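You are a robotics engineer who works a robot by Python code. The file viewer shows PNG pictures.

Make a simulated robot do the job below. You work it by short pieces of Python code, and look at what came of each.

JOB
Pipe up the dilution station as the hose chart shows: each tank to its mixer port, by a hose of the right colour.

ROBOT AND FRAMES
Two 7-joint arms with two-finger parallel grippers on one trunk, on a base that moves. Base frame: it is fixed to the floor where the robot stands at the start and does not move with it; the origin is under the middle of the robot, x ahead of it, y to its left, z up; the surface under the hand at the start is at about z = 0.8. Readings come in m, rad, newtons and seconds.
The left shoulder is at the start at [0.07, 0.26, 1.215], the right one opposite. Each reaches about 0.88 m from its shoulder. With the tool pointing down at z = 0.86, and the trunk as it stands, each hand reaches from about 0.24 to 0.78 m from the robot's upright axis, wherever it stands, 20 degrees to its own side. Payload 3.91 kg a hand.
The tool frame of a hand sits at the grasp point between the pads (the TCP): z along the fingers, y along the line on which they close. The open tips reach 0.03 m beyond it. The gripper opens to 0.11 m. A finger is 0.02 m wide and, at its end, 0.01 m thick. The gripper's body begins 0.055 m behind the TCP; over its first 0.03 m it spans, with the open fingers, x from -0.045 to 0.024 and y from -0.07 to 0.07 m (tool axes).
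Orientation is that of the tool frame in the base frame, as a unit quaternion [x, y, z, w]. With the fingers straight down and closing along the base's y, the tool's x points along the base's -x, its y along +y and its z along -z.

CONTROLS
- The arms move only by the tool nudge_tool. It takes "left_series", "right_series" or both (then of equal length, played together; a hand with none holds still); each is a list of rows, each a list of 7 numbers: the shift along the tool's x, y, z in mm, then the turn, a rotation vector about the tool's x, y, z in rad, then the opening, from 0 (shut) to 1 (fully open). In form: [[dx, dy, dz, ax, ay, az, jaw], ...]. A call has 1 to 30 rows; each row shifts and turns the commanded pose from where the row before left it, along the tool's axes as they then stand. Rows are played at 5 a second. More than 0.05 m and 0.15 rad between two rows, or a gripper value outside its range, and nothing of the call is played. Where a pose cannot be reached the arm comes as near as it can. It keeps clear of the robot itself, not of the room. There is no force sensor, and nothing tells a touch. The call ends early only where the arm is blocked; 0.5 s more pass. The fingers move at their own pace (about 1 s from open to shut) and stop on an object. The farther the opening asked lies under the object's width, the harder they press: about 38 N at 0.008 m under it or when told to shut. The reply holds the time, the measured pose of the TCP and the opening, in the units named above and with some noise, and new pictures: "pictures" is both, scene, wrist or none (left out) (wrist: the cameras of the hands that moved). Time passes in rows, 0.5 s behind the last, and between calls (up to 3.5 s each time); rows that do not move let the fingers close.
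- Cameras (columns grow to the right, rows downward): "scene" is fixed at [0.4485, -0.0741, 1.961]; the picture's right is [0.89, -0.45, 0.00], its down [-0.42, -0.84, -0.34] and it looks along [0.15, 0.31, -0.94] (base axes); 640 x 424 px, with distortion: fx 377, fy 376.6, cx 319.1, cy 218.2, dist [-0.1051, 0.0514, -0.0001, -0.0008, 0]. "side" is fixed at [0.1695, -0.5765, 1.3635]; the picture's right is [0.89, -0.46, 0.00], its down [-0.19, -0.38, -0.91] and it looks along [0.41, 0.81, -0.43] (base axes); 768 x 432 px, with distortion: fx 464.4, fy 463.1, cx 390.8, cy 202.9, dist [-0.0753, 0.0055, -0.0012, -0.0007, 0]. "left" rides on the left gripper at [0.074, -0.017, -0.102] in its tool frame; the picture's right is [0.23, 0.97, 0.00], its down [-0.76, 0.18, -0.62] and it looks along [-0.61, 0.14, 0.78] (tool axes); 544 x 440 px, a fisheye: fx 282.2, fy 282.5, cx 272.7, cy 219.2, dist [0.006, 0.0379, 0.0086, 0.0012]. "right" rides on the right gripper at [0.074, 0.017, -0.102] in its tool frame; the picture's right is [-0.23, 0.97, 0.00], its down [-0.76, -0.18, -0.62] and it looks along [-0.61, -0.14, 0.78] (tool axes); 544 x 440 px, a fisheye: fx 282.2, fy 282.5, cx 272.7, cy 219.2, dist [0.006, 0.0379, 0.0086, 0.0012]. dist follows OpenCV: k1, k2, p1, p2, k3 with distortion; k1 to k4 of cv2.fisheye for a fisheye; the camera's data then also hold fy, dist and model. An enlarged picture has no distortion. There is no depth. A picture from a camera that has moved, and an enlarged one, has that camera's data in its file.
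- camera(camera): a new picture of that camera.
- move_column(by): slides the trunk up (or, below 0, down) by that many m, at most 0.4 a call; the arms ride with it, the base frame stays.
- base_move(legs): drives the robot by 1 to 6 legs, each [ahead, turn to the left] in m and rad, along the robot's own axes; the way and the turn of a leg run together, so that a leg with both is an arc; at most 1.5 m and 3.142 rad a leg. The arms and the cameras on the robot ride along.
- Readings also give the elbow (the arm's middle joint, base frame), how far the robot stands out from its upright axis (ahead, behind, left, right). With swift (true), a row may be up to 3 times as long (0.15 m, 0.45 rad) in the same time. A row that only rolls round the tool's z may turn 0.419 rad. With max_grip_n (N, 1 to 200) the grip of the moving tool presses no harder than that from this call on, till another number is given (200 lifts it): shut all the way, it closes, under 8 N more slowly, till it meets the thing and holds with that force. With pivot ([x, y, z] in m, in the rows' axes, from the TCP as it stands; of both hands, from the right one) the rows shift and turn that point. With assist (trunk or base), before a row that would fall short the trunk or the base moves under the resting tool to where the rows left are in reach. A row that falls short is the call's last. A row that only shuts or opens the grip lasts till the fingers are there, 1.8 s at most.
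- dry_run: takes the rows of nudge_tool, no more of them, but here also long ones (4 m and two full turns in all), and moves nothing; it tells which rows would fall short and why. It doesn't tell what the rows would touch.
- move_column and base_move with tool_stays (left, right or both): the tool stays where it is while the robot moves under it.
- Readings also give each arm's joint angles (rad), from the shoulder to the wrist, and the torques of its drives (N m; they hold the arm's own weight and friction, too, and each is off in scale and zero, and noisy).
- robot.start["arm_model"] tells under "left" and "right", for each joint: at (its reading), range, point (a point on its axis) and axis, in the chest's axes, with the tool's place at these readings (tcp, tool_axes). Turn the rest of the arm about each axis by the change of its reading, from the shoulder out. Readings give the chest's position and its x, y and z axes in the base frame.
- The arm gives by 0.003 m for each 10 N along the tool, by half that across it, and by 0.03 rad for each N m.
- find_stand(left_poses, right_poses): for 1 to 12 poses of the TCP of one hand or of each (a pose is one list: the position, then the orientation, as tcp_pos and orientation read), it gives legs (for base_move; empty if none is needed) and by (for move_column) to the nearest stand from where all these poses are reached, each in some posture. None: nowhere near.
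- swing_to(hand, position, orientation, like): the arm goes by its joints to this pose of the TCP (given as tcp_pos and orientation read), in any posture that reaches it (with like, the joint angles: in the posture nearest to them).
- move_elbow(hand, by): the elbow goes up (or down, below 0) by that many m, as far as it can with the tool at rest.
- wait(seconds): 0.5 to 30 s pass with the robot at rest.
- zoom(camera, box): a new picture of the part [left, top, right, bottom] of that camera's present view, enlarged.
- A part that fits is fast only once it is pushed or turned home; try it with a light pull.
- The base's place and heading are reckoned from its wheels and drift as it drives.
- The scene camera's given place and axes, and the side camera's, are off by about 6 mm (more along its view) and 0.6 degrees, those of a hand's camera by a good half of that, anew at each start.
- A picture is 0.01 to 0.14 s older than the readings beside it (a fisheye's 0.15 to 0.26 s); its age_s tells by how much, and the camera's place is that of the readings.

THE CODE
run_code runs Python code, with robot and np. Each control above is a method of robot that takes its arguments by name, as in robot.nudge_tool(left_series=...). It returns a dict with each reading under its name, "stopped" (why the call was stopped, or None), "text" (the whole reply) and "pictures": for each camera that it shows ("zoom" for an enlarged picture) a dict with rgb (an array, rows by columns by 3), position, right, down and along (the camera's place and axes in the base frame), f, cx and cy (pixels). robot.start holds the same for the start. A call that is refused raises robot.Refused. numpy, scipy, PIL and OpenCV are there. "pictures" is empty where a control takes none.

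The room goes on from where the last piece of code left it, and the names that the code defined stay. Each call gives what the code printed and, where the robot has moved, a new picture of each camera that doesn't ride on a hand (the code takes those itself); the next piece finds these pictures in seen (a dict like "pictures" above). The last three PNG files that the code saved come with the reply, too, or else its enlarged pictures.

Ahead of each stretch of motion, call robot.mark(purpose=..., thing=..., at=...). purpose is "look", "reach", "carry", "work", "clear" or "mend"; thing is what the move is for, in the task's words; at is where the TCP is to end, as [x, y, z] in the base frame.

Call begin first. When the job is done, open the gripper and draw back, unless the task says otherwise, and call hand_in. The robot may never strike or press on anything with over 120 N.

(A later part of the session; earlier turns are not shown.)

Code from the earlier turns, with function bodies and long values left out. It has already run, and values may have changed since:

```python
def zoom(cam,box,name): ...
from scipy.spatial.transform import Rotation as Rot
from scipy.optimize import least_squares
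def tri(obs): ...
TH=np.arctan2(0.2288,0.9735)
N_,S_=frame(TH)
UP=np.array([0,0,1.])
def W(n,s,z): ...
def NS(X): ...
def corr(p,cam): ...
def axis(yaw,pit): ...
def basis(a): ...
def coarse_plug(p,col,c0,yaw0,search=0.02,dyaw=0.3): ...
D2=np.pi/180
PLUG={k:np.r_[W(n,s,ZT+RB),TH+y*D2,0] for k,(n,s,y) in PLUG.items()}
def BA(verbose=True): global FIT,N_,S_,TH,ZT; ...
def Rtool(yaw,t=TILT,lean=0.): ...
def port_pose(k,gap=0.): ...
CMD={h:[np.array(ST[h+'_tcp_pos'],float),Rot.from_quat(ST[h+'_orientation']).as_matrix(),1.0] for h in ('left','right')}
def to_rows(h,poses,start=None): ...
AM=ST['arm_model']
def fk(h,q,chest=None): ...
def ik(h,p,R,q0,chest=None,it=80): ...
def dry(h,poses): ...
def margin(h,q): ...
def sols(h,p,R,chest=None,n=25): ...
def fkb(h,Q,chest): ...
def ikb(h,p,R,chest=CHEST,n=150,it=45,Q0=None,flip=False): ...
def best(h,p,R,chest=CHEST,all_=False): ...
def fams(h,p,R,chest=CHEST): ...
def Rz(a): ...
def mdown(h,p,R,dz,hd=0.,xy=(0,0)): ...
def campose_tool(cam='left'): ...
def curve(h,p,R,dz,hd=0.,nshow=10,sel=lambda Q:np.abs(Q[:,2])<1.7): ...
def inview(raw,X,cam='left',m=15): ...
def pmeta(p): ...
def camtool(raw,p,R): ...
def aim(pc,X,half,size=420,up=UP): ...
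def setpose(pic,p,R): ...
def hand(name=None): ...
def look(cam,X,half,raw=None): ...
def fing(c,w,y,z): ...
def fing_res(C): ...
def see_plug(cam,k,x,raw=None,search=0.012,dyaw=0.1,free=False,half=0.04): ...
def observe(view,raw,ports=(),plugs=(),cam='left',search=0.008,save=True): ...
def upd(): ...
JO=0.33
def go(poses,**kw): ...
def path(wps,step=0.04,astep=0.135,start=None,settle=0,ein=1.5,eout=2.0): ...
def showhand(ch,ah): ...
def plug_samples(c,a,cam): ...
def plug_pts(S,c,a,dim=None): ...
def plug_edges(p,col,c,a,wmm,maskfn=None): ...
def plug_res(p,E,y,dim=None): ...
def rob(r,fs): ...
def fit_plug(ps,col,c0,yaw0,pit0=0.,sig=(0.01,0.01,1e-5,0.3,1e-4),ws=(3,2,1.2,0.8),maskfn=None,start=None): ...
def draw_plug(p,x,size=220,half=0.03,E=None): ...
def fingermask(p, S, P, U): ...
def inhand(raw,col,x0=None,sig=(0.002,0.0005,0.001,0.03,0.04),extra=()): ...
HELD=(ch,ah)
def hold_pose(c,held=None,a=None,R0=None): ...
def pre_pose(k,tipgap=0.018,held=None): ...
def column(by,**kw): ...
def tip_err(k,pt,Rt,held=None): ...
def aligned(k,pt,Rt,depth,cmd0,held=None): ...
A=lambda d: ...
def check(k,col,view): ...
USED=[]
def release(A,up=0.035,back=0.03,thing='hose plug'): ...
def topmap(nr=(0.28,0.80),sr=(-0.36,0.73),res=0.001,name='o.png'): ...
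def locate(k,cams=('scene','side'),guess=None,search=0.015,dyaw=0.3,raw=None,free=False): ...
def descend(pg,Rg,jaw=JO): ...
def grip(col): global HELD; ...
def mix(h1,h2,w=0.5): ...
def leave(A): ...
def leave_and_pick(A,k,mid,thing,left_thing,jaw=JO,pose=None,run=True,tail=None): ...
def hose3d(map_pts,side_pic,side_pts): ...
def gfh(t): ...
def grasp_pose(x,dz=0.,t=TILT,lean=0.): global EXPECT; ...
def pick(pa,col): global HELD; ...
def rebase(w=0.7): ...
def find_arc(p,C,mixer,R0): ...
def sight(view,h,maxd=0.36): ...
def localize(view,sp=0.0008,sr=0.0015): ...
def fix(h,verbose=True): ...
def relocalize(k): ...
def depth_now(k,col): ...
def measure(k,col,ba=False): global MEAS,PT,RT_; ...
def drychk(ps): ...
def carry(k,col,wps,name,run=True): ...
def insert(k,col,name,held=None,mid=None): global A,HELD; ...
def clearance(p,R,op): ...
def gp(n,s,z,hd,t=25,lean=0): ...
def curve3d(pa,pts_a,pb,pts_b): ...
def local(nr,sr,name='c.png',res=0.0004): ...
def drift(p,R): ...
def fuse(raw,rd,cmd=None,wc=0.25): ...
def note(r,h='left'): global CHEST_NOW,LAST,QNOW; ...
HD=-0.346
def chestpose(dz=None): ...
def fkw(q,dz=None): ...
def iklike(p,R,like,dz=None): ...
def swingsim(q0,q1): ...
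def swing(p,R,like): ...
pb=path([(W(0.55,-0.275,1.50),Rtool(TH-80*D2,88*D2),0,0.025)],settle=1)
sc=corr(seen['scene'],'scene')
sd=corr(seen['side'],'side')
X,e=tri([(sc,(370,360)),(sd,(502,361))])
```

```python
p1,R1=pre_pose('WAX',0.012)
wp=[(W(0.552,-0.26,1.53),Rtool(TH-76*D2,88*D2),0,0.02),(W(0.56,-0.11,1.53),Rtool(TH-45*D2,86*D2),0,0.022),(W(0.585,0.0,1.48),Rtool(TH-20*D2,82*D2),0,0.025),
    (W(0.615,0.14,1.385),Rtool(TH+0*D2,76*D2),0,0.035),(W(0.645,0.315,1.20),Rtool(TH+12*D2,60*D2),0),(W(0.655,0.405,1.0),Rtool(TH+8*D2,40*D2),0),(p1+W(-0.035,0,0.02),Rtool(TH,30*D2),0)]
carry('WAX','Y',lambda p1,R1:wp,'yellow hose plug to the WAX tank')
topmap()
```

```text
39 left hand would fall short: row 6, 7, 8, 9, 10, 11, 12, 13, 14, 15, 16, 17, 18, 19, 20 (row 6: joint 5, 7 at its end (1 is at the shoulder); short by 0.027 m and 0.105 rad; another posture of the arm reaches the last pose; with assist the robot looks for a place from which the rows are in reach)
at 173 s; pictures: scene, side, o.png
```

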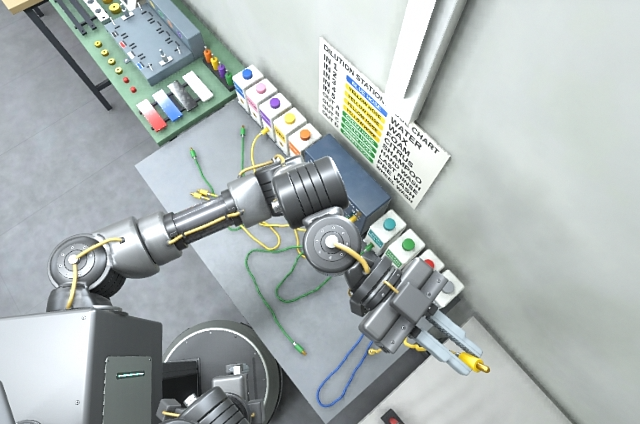

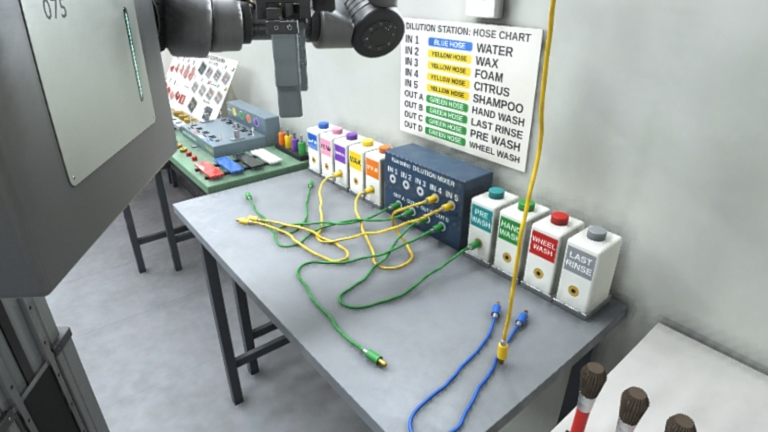

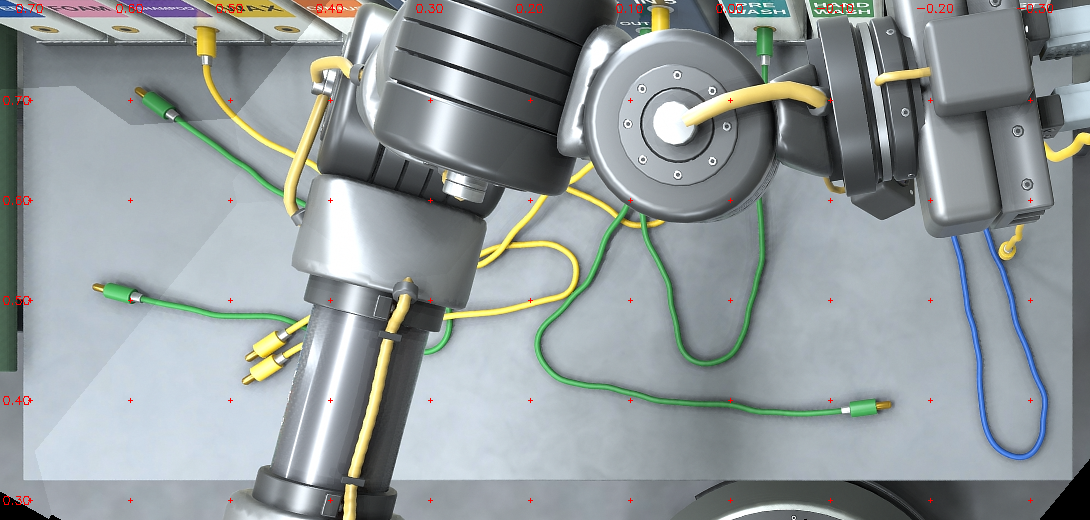

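```python
LO,HI=np.array(AM['left']['range']).T
def planq(Ps,Rend,dirs=None,q0=None,dz=None,wd=0.6,fixed={},qinit=None):
    """orientations for TCP way points Ps; dirs: wished direction of the hose leaving the plug"""
    q0=QNOW if q0 is None else q0; n=len(Ps); ch=chestpose(dz); M=Rz(HD); Ps=np.array(Ps); fx=dict(fixed); fx[n-1]=Rend
    qe=iklike(Ps[-1],Rend,q0 if qinit is None else qinit,dz); Q0=np.linspace(q0,qe,n+1)[1:]; L=np.linalg.norm(np.diff(np.vstack([fkw(q0,dz)[0],Ps]),axis=0),axis=1); wl=np.sqrt(0.15/(L+0.03))[:,None]
    def f(v):
        Q=v.reshape(n,7); p,R,pts,_=fkb('left',Q,ch); p=p@M.T; R=M@R; pts=pts@M.T; m=np.minimum(Q-LO,HI-Q)
        out=[((p-Ps)*60).ravel(),(np.diff(np.vstack([q0,Q]),axis=0)*wl).ravel(),(np.maximum(0,0.4-m)*5).ravel(),np.maximum(0,0.05-Q[:,1])*4,np.maximum(0,pts[:,3:6]@N_-0.72).ravel()*30,np.maximum(0,0.98-pts[:,3,2])*20]
        for i,Rf in fx.items(): out.append(Rot.from_matrix(Rf.T@R[i]).as_rotvec()*20)
        if dirs is not None: out.append(((-(R@HELD[1])-np.array(dirs))*wd).ravel())
        return np.concatenate(out)
    Q=least_squares(f,Q0.ravel()).x.reshape(n,7); Rs=[]
    for q in Q:
        p,R,pts=fkw(q,dz); Rs.append(R); print(np.round(NS(p),3),'q',np.round(q,2),'hose',np.round(NS(-(R@HELD[1])),2),'tool z',np.round(NS(R[:,2]),2),'elb',np.round(NS(pts[3]),2))
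    Rs[-1]=Rend; return Rs
un=lambda n,s,z:W(n,s,z)/np.linalg.norm([n,s,z])
Ps=[w[0] for w in wp]; Rs=planq(Ps,wp[-1][1],[un(0,0,-1),un(0,0,-1),un(-.1,-.1,-1),un(-.2,-.2,-1),un(-.3,-.3,-1),un(-.8,-.3,-.6),un(-1,0,0)])
wp2=[(w[0],R,*w[2:]) for w,R in zip(wp,Rs)]
carry('WAX','Y',lambda p1,R1:wp2,'yellow hose plug to the WAX tank',run=False)
```

```text
[ 0.552 -0.26   1.53 ] q [ 1.34  0.35 -0.32  1.84 -1.07 -0.4   1.67] hose [-0.14  0.35 -0.93] tool z [ 0.09 -0.99  0.12] elb [0.56 0.09 1.28]
[ 0.56 -0.11  1.53] q [ 1.03  0.42  0.16  2.05 -1.05 -0.06  1.6 ] hose [-0.06  0.05 -1.  ] tool z [-0.04 -0.9   0.43] elb [0.55 0.15 1.18]
[ 0.585 -0.     1.48 ] q [ 0.75  0.45  0.52  2.12 -1.04  0.17  1.56] hose [-0.08 -0.11 -0.99] tool z [ 0.   -0.82  0.57] elb [0.5  0.2  1.11]
[0.615 0.14  1.385] q [ 0.36  0.46  0.94  2.13 -1.02  0.33  1.49] hose [-0.14 -0.21 -0.97] tool z [ 0.26 -0.75  0.61] elb [0.41 0.27 1.03]
[0.645 0.315 1.2  ] q [-0.17  0.42  1.27  2.1  -0.99  0.01  1.38] hose [-0.49 -0.21 -0.85] tool z [ 0.87 -0.47  0.17] elb [0.25 0.36 1.  ]
[0.655 0.405 1.   ] q [-0.42  0.57  1.09  1.82 -1.05 -0.45  1.32] hose [-0.9  -0.12 -0.41] tool z [ 0.8  -0.2  -0.56] elb [0.23 0.43 1.05]
[0.671 0.421 0.894] q [-0.33  0.78  0.72  1.5  -1.07 -0.71  1.25] hose [-1.   -0.01 -0.04] tool z [ 0.5  -0.   -0.87] elb [0.3  0.45 1.09]
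41 every row is in reach
at 173 s; pictures: scene, side
```

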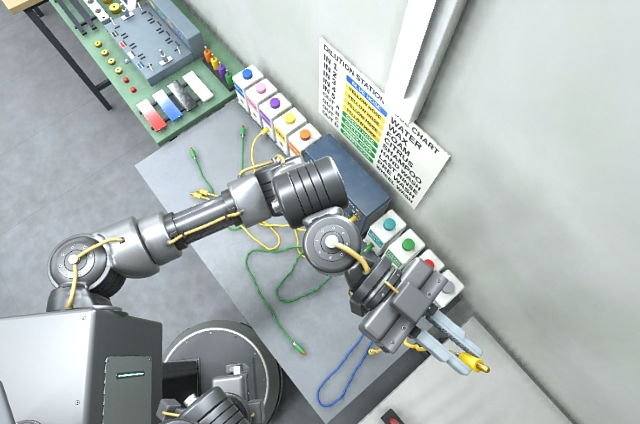

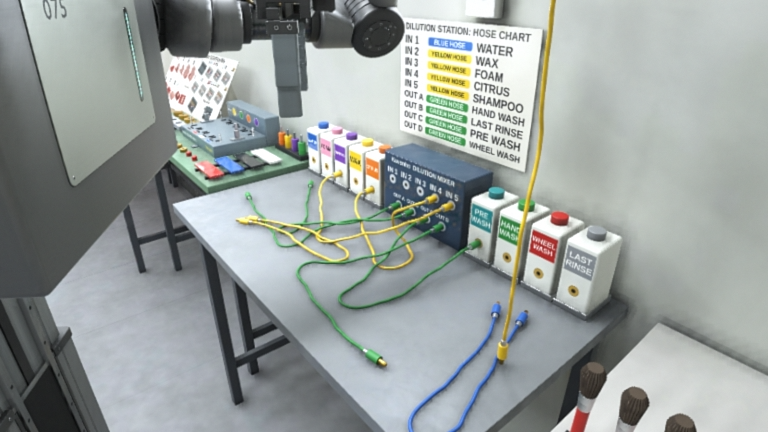

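```python
pp=[(W(0.552,-0.265,1.522),0.02),(W(0.558,-0.155,1.515),0.016),(W(0.565,-0.11,1.475),0.02),(W(0.585,0.0,1.44),0.03),(W(0.615,0.14,1.365),0.04),(W(0.645,0.315,1.195),0.045),(W(0.655,0.405,1.0),0.045),(wp[-1][0],0.04)]
Rs=planq([a for a,b in pp],wp[-1][1],[un(0,0,-1),un(0,0,-1),un(0,0,-1),un(-.1,-.1,-1),un(-.2,-.2,-1),un(-.3,-.3,-1),un(-.8,-.3,-.6),un(-1,0,0)])
wp2=[(a,R,0,b) for (a,b),R in zip(pp,Rs)]
carry('WAX','Y',lambda p1,R1:wp2,'yellow hose plug to the WAX tank')
topmap()
```

```text
[ 0.552 -0.265  1.522] q [ 1.34  0.35 -0.34  1.84 -1.07 -0.42  1.67] hose [-0.14  0.37 -0.92] tool z [ 0.1  -0.99  0.1 ] elb [0.56 0.09 1.28]
[ 0.558 -0.155  1.515] q [ 1.07  0.41  0.03  2.02 -1.05 -0.14  1.58] hose [-0.07  0.15 -0.99] tool z [-0.03 -0.94  0.34] elb [0.55 0.14 1.2 ]
[ 0.565 -0.11   1.475] q [ 0.89  0.41  0.2   2.07 -1.06  0.01  1.54] hose [-0.09  0.08 -0.99] tool z [-0.06 -0.91  0.4 ] elb [0.52 0.16 1.14]
[ 0.585 -0.     1.44 ] q [ 0.64  0.43  0.54  2.12 -1.04  0.24  1.51] hose [-0.09 -0.09 -0.99] tool z [-0.01 -0.84  0.55] elb [0.48 0.21 1.08]
[0.615 0.14  1.365] q [ 0.3   0.45  0.94  2.13 -1.01  0.35  1.45] hose [-0.15 -0.2  -0.97] tool z [ 0.28 -0.75  0.59] elb [0.4  0.28 1.02]
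[0.645 0.315 1.195] q [-0.19  0.41  1.26  2.09 -0.98  0.02  1.36] hose [-0.49 -0.2  -0.85] tool z [ 0.87 -0.47  0.17] elb [0.25 0.36 1.  ]
[0.655 0.405 1.   ] q [-0.42  0.57  1.09  1.81 -1.04 -0.44  1.31] hose [-0.9  -0.12 -0.42] tool z [ 0.8  -0.2  -0.56] elb [0.23 0.43 1.05]
[0.671 0.421 0.894] q [-0.33  0.78  0.72  1.5  -1.07 -0.71  1.25] hose [-1.   -0.01 -0.04] tool z [ 0.5  -0.   -0.87] elb [0.3  0.45 1.09]
41 every row is in reach
t 180.2   tcp [0.6541 0.3888 1.0523] err mm [ 2.3 -0.2 -0.5] mrad [-1.  1.  1.] open 0.0147 q [-0.59  0.6   1.06  1.92 -0.8  -0.22  1.39] chest 1.333
t 182.7   tcp [0.7057 0.4183 0.8737] err mm [-0.6 -3.   0.1] mrad [-4.  2. -1.] open 0.0147 q [-0.26  0.94  0.44  1.33 -0.93 -0.58  1.32] chest 1.333
A(0.68) [2.2 0.3] | CITRUS(0.51) [1.7 0.2] | WAX(0.34) [1.5 0.1] | SHAMPOO(0.68) [1.4 0. ] | FOAM(1.00) [1.3 0. ] | WATER(0.94) [ 1.3 -0.1]
localize n 6 d mm [-0.37 -1.53  0.04] mrad [-0.   0.   0.9] cost 4.4
true-cmd [-0.7 -4.2 -0.3] [-3.  3.  1.]
now   ahead 13.5 left -0.0 below 24.1 mm, yaw 0.2 pitch 2.1 deg 52 59 85
grasp ahead 13.5 left -0.1 below 24.1 mm, yaw 0.3 pitch 2.0 deg
tip to port: n -12.8 s -4.07 z -0.44 mm; yaw 0.05 pitch -0.15 deg
tip to port: n -12.8 s -4.08 z -0.37 mm; yaw -0.06 pitch -0.09 deg
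at 183 s; pictures: scene, side, h.png, a.png, o.png
```

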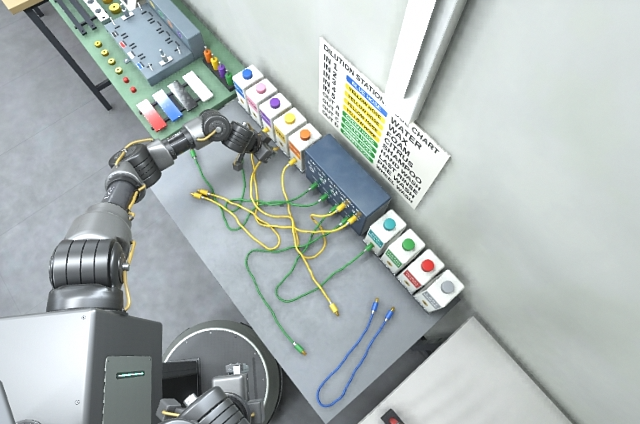

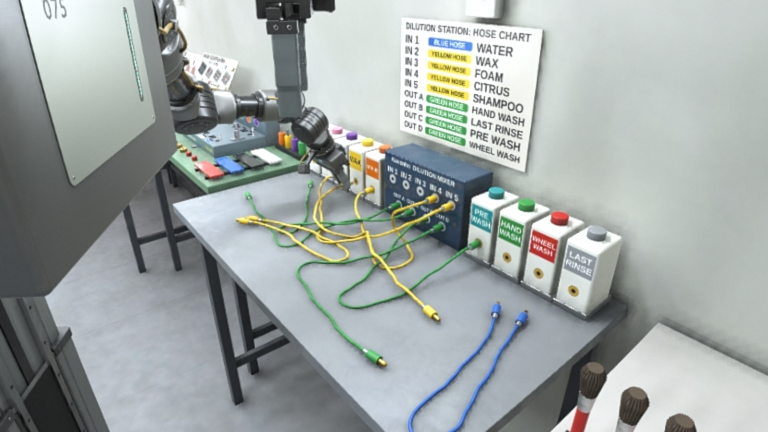

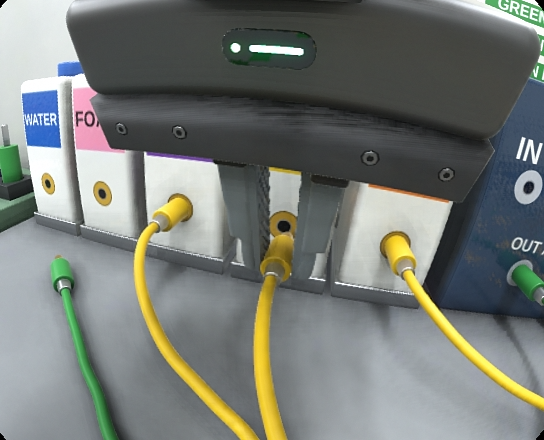

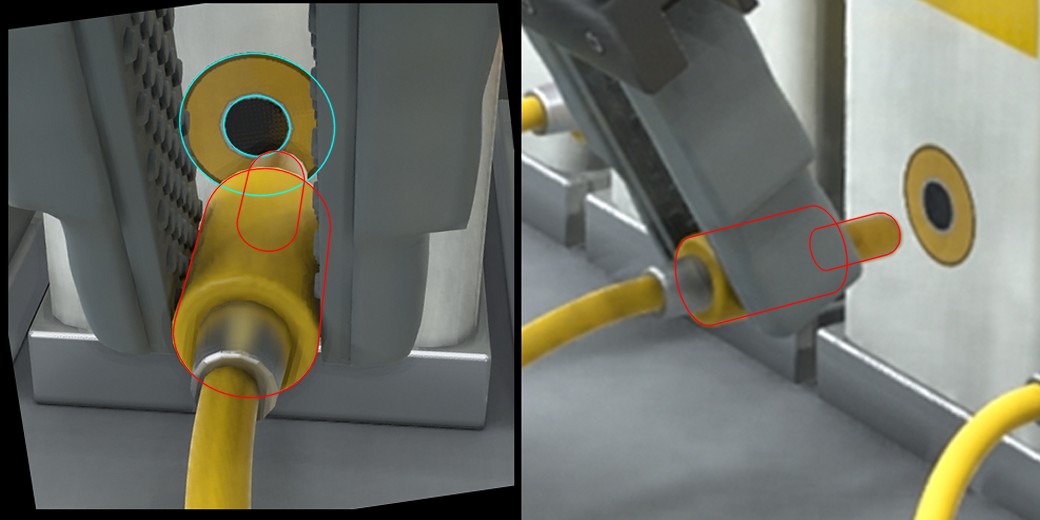

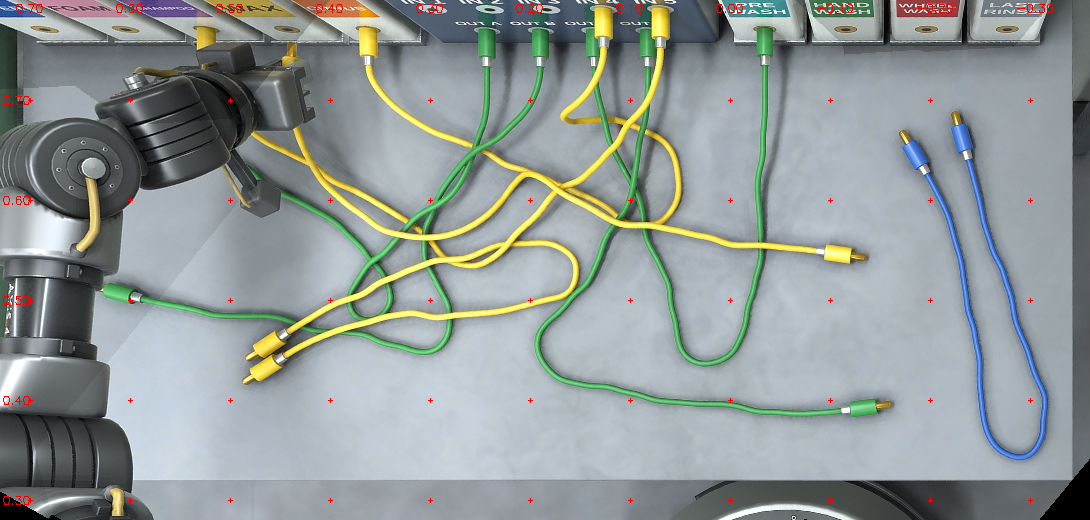

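```python
ok=insert('WAX','Y','the WAX tank',mix(HELD,MEAS)); print(ok); topmap()
```

```text
tip to port: n -12.8 s -4.08 z -0.41 mm; yaw -0.00 pitch -0.12 deg
t 183.8   tcp [0.7143 0.4244 0.8726] err mm [ 0.1  3.3 -1. ] mrad [ 1.  2. -2.] open 0.0147 q [-0.23  0.95  0.42  1.28 -0.93 -0.56  1.3 ] chest 1.333
ports 5 tip to port: n -3.6 s 0.68 z -0.77 mm; yaw 0.00 pitch -0.09 deg
t 186.1   tcp [0.7332 0.4228 0.8742] err mm [-5.6  2.3 -0.1] mrad [ 5.  8. -2.] open 0.0147 q [-0.13  0.97  0.36  1.18 -0.93 -0.55  1.25] chest 1.332
tip to port: n 15.0 s 0.20 z 0.06 mm; yaw -0.06 pitch -0.32 deg
   ports seen 4 torques [8.96, 22.37, 8.1, 5.56, 3.41, 0.8, 0.21]
t 187.2   tcp [0.7329 0.4225 0.8738] err mm [ 3.3  2.  -0.5] mrad [ 3. -7. -7.] open 0.0147 q [-0.16  0.96  0.39  1.22 -0.91 -0.55  1.26] chest 1.333
tip to port: n 15.0 s 0.18 z 0.20 mm; yaw 0.23 pitch 0.55 deg
   ports seen 4 torques [3.49, 16.99, 4.56, 3.59, -0.15, 0.26, 0.11]
HOLDS
True
at 187 s; pictures: scene, side, a.png, o.png
```

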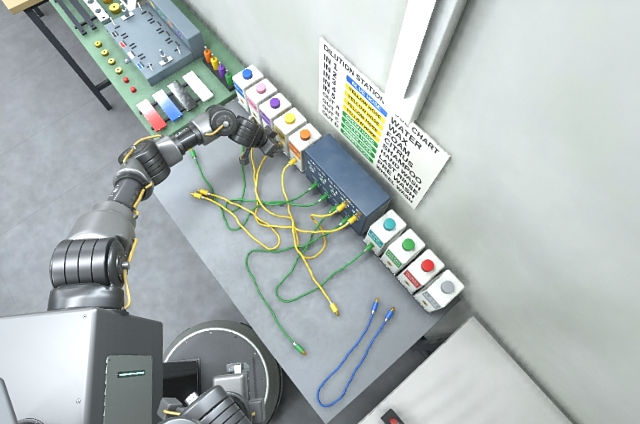

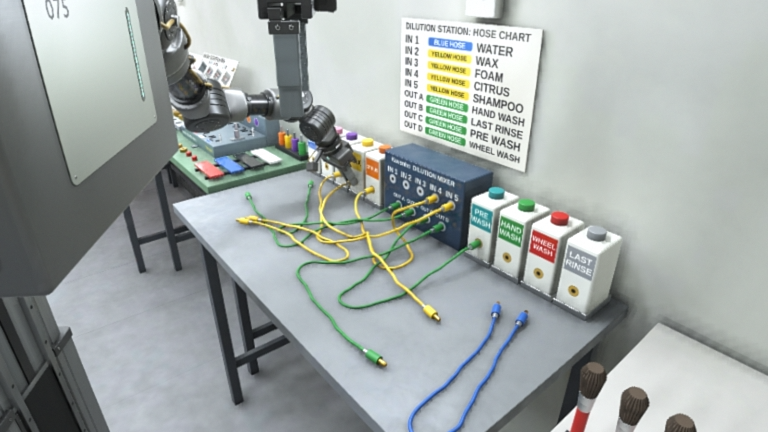

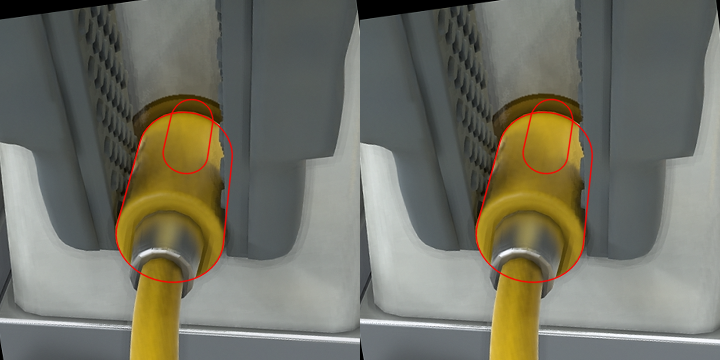

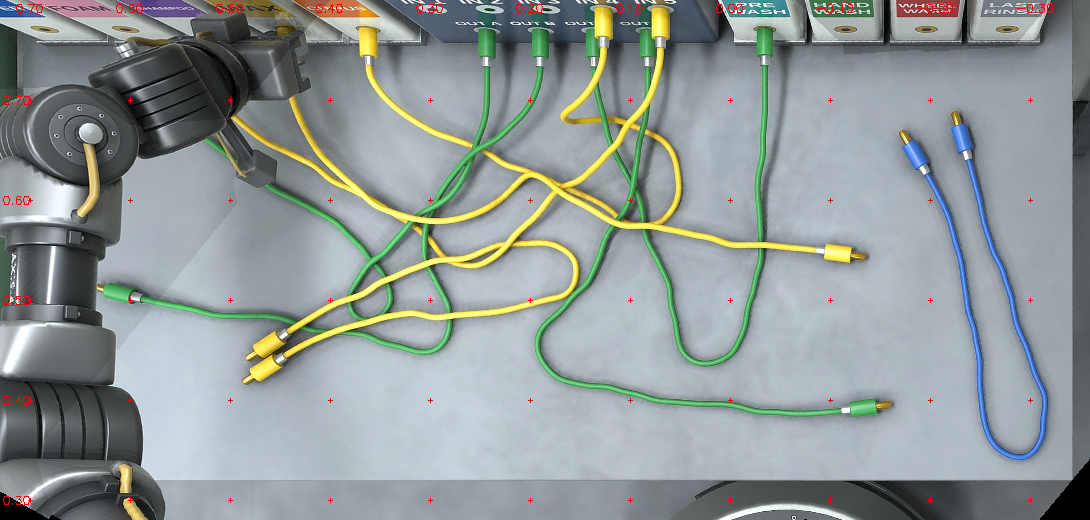

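```python
USED.append('WAX')
import inspect
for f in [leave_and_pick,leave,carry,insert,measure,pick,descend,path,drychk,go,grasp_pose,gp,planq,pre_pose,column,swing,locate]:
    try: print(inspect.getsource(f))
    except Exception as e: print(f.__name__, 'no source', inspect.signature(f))
locate('Y4f',guess=(0.547,-0.108,-96))
```

```text
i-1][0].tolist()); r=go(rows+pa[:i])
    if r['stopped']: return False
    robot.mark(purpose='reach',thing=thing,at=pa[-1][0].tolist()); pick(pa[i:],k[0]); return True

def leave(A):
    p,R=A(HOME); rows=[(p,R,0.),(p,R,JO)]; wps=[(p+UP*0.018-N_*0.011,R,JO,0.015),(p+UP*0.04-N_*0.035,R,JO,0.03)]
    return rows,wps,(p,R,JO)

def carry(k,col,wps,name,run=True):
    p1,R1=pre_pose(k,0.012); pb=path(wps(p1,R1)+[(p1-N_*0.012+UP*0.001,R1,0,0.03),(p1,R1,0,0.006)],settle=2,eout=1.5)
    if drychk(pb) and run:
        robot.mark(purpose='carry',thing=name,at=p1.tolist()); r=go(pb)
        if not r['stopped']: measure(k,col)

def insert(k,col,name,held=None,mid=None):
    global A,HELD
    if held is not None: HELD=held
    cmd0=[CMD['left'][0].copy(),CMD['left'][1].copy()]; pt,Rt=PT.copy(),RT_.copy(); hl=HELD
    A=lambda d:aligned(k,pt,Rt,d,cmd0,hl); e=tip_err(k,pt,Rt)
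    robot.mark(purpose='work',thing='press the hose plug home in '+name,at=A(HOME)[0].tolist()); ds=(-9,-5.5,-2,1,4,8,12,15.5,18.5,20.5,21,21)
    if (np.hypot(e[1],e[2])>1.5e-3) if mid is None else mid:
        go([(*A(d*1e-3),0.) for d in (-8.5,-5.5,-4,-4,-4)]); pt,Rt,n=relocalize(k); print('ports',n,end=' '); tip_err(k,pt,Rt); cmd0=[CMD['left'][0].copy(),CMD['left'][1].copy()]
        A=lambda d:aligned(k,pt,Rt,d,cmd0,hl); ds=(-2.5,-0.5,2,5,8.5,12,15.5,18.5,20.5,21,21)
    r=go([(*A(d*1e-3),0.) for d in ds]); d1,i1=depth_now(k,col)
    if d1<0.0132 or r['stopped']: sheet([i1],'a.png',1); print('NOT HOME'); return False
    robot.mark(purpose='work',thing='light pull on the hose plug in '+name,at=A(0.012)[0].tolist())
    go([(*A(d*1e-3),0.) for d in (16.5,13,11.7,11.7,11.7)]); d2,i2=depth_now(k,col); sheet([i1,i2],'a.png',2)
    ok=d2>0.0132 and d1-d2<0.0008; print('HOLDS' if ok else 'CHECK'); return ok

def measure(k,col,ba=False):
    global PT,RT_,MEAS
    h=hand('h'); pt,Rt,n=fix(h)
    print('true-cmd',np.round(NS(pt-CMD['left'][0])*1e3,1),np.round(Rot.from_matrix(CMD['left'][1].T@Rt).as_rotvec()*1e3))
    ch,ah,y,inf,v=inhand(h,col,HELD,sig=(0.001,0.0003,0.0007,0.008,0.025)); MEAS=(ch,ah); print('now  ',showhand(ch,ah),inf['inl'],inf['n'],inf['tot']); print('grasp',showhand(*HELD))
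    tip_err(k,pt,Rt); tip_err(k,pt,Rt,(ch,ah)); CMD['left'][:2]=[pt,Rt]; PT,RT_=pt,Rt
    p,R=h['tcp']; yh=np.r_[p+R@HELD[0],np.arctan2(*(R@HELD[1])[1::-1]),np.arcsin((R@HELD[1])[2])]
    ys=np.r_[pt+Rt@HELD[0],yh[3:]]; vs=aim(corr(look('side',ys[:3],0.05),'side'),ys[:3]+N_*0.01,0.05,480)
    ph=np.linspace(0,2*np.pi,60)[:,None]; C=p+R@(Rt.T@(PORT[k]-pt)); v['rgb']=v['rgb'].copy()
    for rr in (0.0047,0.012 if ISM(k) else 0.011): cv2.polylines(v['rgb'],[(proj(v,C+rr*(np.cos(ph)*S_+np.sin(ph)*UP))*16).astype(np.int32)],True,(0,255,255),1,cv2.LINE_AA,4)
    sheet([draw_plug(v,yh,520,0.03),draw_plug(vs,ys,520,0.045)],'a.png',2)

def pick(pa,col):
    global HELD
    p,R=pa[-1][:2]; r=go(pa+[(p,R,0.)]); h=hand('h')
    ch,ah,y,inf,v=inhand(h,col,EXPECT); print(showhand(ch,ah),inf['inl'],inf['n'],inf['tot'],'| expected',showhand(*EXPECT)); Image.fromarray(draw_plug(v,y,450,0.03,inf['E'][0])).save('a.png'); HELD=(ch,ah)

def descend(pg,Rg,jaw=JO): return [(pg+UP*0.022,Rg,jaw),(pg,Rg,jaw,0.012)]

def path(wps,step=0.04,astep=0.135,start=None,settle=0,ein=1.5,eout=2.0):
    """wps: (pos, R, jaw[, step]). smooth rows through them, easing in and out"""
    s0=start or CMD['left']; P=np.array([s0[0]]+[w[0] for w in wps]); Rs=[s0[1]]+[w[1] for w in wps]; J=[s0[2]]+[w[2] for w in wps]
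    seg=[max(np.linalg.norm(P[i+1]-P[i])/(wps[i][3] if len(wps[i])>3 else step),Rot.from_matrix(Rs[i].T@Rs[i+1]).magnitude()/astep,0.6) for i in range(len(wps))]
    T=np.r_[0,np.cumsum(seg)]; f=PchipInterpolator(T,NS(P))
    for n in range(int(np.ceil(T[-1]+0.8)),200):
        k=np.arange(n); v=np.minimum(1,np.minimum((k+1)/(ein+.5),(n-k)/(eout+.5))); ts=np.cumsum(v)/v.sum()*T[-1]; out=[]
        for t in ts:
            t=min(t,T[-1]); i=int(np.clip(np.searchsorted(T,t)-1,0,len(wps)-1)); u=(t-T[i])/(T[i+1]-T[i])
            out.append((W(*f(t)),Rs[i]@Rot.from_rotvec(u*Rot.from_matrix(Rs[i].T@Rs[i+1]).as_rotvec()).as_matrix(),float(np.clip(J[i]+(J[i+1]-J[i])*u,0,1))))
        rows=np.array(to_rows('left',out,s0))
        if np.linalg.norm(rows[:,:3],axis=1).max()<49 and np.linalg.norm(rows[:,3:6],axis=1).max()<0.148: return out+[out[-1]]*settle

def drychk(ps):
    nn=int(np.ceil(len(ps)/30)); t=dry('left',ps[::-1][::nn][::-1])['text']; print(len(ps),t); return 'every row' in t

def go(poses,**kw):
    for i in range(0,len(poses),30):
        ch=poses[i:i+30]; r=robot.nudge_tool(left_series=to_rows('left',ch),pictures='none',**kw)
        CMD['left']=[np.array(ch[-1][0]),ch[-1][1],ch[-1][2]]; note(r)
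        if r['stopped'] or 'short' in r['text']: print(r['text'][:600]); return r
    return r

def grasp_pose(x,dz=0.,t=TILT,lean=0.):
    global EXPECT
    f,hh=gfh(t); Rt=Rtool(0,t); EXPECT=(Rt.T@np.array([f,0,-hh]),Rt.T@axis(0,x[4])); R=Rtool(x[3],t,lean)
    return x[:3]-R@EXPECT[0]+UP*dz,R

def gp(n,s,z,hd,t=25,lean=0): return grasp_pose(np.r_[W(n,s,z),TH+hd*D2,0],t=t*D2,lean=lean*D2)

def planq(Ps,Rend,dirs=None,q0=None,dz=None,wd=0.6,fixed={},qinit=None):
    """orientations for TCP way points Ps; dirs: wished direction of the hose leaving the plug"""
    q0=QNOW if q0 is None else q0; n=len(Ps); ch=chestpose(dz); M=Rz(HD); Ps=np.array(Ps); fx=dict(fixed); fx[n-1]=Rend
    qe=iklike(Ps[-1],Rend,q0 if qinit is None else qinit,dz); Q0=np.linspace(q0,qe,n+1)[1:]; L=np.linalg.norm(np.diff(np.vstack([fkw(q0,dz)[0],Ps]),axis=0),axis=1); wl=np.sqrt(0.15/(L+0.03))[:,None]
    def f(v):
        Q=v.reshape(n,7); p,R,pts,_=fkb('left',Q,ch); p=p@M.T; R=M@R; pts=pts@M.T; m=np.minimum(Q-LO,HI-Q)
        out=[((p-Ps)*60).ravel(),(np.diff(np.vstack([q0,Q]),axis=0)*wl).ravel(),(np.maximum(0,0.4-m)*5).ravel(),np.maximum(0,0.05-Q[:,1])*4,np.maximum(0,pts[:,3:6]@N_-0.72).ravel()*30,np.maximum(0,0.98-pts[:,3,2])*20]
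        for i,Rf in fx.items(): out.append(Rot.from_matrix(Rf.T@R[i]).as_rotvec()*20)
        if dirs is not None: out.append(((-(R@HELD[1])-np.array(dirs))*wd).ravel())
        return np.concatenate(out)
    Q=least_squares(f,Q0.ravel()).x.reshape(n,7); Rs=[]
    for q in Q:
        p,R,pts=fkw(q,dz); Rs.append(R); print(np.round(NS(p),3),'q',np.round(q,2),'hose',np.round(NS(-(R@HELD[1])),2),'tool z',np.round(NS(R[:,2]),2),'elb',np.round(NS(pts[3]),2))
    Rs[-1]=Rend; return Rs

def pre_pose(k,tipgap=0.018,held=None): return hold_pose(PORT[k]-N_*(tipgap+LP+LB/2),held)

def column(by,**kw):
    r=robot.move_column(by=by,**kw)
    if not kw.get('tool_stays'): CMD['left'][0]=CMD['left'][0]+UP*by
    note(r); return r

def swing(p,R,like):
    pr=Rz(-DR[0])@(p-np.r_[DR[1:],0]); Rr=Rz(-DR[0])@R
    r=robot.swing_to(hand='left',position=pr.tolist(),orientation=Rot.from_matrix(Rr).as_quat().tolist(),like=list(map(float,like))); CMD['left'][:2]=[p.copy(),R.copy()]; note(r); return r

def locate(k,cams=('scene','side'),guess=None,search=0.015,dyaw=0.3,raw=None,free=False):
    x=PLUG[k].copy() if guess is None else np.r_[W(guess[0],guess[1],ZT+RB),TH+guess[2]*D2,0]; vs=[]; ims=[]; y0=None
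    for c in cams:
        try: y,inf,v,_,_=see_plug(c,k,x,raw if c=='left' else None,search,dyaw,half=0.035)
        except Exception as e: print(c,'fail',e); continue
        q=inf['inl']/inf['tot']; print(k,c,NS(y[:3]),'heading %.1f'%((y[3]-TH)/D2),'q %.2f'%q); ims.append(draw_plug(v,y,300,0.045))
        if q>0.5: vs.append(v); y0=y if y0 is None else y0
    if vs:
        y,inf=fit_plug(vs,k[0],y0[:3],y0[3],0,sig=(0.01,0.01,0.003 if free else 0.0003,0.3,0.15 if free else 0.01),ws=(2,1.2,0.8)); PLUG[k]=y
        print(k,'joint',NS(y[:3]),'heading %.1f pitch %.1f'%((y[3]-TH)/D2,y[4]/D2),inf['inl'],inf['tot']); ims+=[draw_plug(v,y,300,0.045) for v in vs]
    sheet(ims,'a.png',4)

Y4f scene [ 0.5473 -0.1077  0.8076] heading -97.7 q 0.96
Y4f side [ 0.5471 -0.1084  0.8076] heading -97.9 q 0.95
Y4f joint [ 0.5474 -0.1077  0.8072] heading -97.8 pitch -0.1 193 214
at 187 s; pictures: a.png
```

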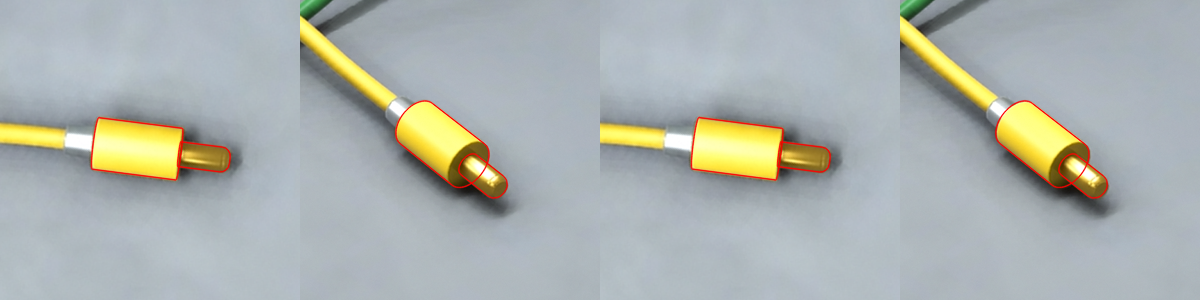

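```python
print(QNOW, NS(CMD['left'][0]))
```

```text
[-0.164  0.96   0.386  1.218 -0.913 -0.548  1.264] [0.7296 0.4205 0.8743]
at 187 s; pictures: none, as the robot has not moved
```

```python
pg,Rg=grasp_pose(PLUG['Y4f'])
print('pick'); curve('left',pg,Rg,0.12,HD)
p1,R1=pre_pose('IN2',0.012)
print('IN2'); curve('left',p1,R1,0.12,HD)
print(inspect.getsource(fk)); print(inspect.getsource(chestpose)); print(LO,HI)
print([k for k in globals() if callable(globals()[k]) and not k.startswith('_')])
```

```text
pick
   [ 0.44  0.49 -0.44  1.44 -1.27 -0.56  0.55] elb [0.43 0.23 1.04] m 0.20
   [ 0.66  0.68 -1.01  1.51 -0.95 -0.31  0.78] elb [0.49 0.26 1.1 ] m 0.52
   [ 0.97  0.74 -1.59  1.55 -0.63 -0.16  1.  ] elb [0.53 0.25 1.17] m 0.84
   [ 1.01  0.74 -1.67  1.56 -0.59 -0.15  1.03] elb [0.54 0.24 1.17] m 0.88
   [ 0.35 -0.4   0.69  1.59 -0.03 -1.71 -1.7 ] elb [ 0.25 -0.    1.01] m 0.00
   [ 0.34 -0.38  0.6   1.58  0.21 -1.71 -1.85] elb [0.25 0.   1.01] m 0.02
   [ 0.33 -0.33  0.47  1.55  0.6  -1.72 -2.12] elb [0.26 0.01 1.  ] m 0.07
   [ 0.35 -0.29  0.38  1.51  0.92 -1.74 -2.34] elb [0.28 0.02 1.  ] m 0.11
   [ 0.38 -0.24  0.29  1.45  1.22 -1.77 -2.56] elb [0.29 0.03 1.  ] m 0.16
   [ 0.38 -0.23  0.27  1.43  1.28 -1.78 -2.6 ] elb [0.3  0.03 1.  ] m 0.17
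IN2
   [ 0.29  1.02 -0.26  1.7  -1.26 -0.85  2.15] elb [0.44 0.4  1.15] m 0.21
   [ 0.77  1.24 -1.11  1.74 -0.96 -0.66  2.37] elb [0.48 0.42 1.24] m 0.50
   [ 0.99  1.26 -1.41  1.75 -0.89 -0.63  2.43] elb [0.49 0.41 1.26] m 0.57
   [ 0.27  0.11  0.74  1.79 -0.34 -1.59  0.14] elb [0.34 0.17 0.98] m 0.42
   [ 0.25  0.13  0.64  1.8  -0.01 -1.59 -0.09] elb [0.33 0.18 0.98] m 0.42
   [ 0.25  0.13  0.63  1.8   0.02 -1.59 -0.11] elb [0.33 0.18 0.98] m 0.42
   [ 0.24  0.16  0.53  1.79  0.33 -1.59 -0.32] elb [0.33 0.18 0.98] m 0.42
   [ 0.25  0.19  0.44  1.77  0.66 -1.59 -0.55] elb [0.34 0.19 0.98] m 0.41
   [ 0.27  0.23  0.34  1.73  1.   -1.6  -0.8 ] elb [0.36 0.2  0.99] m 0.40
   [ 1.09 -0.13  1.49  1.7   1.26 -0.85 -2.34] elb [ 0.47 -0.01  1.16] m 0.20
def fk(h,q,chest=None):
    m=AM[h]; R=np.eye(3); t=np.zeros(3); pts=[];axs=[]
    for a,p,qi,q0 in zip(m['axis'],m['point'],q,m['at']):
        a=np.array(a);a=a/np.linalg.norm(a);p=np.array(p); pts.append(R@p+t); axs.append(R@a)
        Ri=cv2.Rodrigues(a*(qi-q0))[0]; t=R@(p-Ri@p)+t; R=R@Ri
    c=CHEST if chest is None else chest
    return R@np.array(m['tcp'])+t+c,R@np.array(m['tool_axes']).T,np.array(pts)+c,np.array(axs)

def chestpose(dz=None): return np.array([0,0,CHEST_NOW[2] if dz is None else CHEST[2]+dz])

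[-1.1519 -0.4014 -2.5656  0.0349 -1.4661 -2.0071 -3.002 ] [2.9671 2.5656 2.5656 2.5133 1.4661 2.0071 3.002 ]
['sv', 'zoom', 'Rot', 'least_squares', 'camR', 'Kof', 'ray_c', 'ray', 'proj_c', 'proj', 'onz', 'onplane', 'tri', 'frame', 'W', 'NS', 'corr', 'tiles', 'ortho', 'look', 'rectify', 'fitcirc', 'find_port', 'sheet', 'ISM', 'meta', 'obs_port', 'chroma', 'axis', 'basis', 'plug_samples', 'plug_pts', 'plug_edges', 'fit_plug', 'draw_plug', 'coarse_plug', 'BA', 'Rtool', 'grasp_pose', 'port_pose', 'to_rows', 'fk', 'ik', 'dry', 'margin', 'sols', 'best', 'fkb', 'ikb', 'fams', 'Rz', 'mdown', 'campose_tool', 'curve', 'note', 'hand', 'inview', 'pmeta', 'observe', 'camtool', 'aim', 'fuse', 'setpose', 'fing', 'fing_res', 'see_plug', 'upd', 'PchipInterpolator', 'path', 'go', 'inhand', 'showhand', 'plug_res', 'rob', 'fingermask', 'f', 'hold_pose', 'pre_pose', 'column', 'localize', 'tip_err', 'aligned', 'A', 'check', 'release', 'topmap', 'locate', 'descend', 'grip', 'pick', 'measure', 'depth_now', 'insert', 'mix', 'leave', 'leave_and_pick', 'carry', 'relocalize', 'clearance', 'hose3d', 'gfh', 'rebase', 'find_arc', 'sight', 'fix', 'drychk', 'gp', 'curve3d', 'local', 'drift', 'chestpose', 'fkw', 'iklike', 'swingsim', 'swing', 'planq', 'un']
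at 187 s; pictures: none, as the robot has not moved
```

```python
mid=lambda pg,Rg:[(W(0.645,0.36,0.965),Rtool(TH-12*D2),JO),(W(0.585,0.2,0.975),Rtool(TH-45*D2),JO),(W(0.55,0.02,0.94),Rtool(TH-80*D2),JO),(pg+UP*0.06+S_*0.02,Rg,JO)]
ok=leave_and_pick(A,'Y4f',mid,'free plug of the yellow WAX hose','plug in the WAX tank'); print(ok)
```

```text
24 every row is in reach
t 188.9   tcp [0.6983 0.4255 0.9137] err mm [0.2 5.  0.2] mrad [ 4. -7. -3.] open 0.0365 q [-0.35  0.97  0.57  1.44 -1.05 -0.59  1.43] chest 1.333
t 193.5   tcp [ 0.5493 -0.0901  0.8346] err mm [-0.   3.4  2.4] mrad [-1. -6.  4.] open 0.0145 q [ 0.55  0.62 -0.75  1.5  -1.09 -0.4   0.69] chest 1.334
ahead 15.2 left -0.2 below 26.7 mm, yaw 0.3 pitch -0.8 deg 56 61 82 | expected ahead 14.5 left 0.0 below 25.0 mm, yaw 0.0 pitch -0.1 deg
True
at 194 s; pictures: scene, side, h.png, a.png
```

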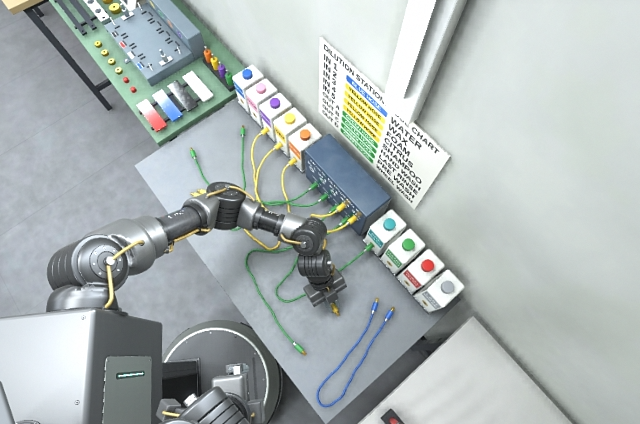

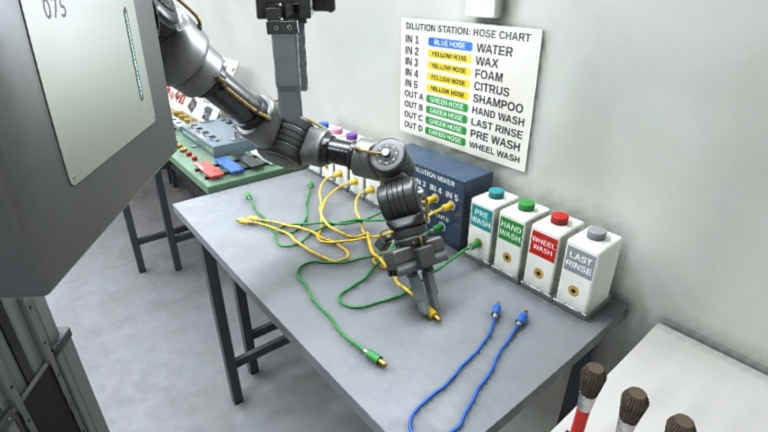

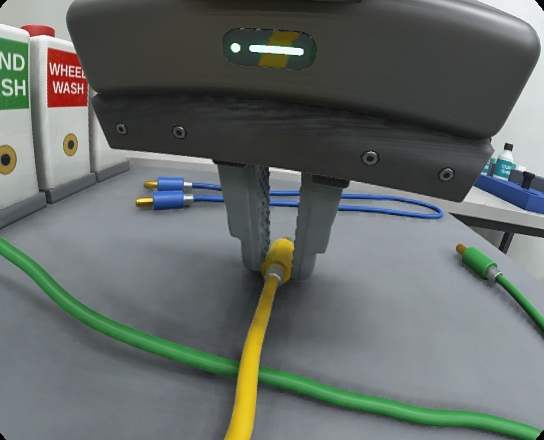

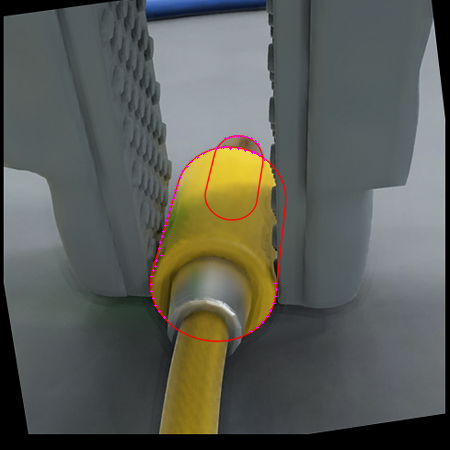

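```python
p0,R0=CMD['left'][:2]
wps=lambda p1,R1:[(p0+UP*0.04+S_*0.012-N_*0.004,R0,0,0.025),(W(0.515,0.02,0.94),Rtool(TH-62*D2),0),(W(0.535,0.14,0.965),Rtool(TH-25*D2),0),(W(0.62,0.2,0.955),R1,0)]
carry('IN2','Y',wps,'yellow WAX hose plug to IN 2')
```

```text
22 every row is in reach
t 198.0   tcp [0.7044 0.2075 0.9356] err mm [ 1.1  3.  -0. ] mrad [ 0. -1.  1.] open 0.0145 q [ 0.34  1.15 -0.5   1.77 -1.07 -0.8   2.23] chest 1.334
IN1(0.69) [1.3 0.1] | IN2(0.36) [1.7 0. ] | IN3(0.79) [2.1 0. ] | IN4(0.53) [ 2.5 -0.1] | IN5(0.48) [ 2.9 -0.1] | A(0.45) [1.6 0.5] | B(0.58) [2.1 0.4] | C(0.72) [2.5 0.4] | D(0.45) [2.7 0.4] | CITRUS(0.62) [1.  0.5] | WAX(0.62) [0.5 0.6]
localize n 11 d mm [-1.19 -1.79  0.5 ] mrad [ 1.1  0.1 -0.1] cost 9.1
true-cmd [ 0.2  0.7 -0.2] [ 2. -0.  1.]
now   ahead 15.4 left -0.3 below 26.9 mm, yaw 0.2 pitch -1.0 deg 56 61 82
grasp ahead 15.2 left -0.2 below 26.7 mm, yaw 0.3 pitch -0.8 deg
tip to port: n -11.7 s 0.62 z -0.17 mm; yaw -0.11 pitch 0.02 deg
tip to port: n -11.5 s 0.48 z -0.50 mm; yaw -0.27 pitch -0.21 deg
at 198 s; pictures: scene, side, h.png, a.png
```

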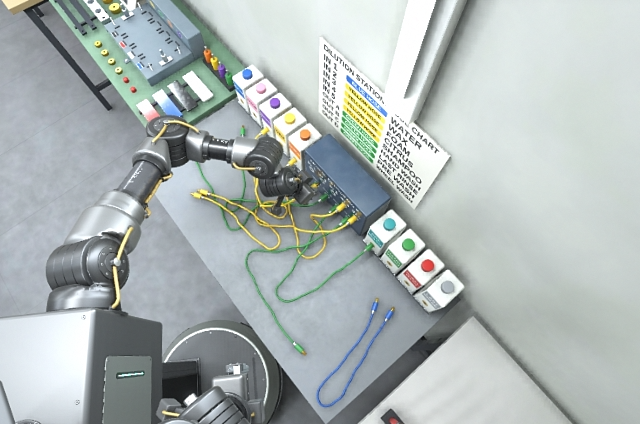

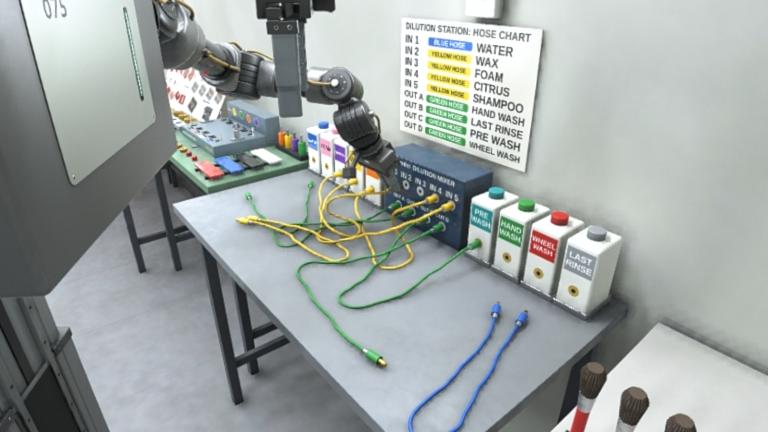

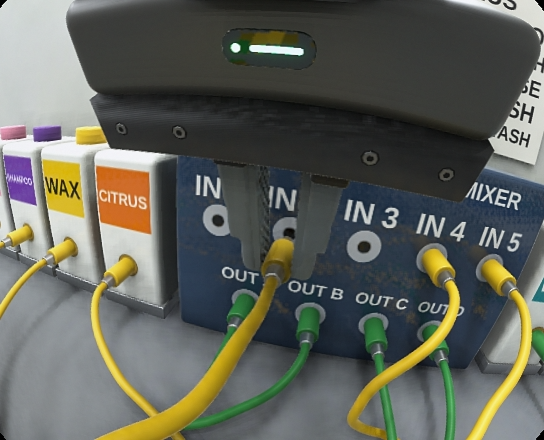

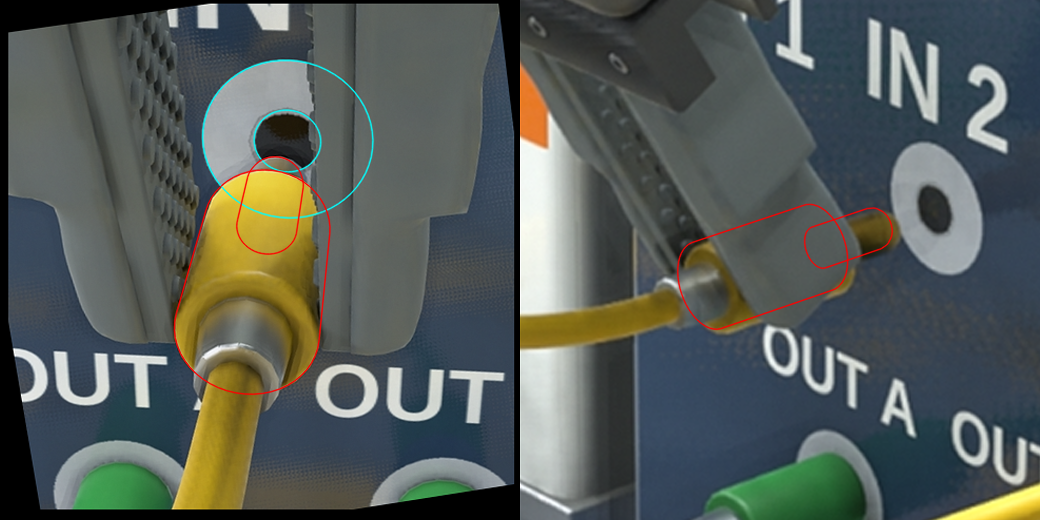

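```python
ok=insert('IN2','Y','IN 2',mix(HELD,MEAS)); print(ok)
if ok: USED.append('IN2')
topmap()
```

```text
tip to port: n -11.6 s 0.55 z -0.33 mm; yaw -0.19 pitch -0.09 deg
t 200.5   tcp [0.7296 0.2068 0.9364] err mm [-6.5  2.3  0.7] mrad [ 3. 14.  0.] open 0.0145 q [ 0.41  1.11 -0.5   1.65 -1.07 -0.77  2.14] chest 1.334
tip to port: n 13.7 s 0.09 z -0.06 mm; yaw -0.04 pitch -0.74 deg
   ports seen 10 torques [14.93, 17.23, 10.09, 0.59, 2.94, -1.94, 0.17]
t 201.6   tcp [0.7299 0.2068 0.9357] err mm [3.1 2.3 0. ] mrad [ 1. -5. -4.] open 0.0145 q [ 0.39  1.12 -0.5   1.68 -1.04 -0.78  2.15] chest 1.334
tip to port: n 13.5 s 0.06 z 0.10 mm; yaw 0.08 pitch 0.25 deg
   ports seen 10 torques [9.22, 14.17, 6.34, 2.45, 0.58, -0.17, 0.17]
HOLDS
True
at 202 s; pictures: scene, side, a.png, o.png
```

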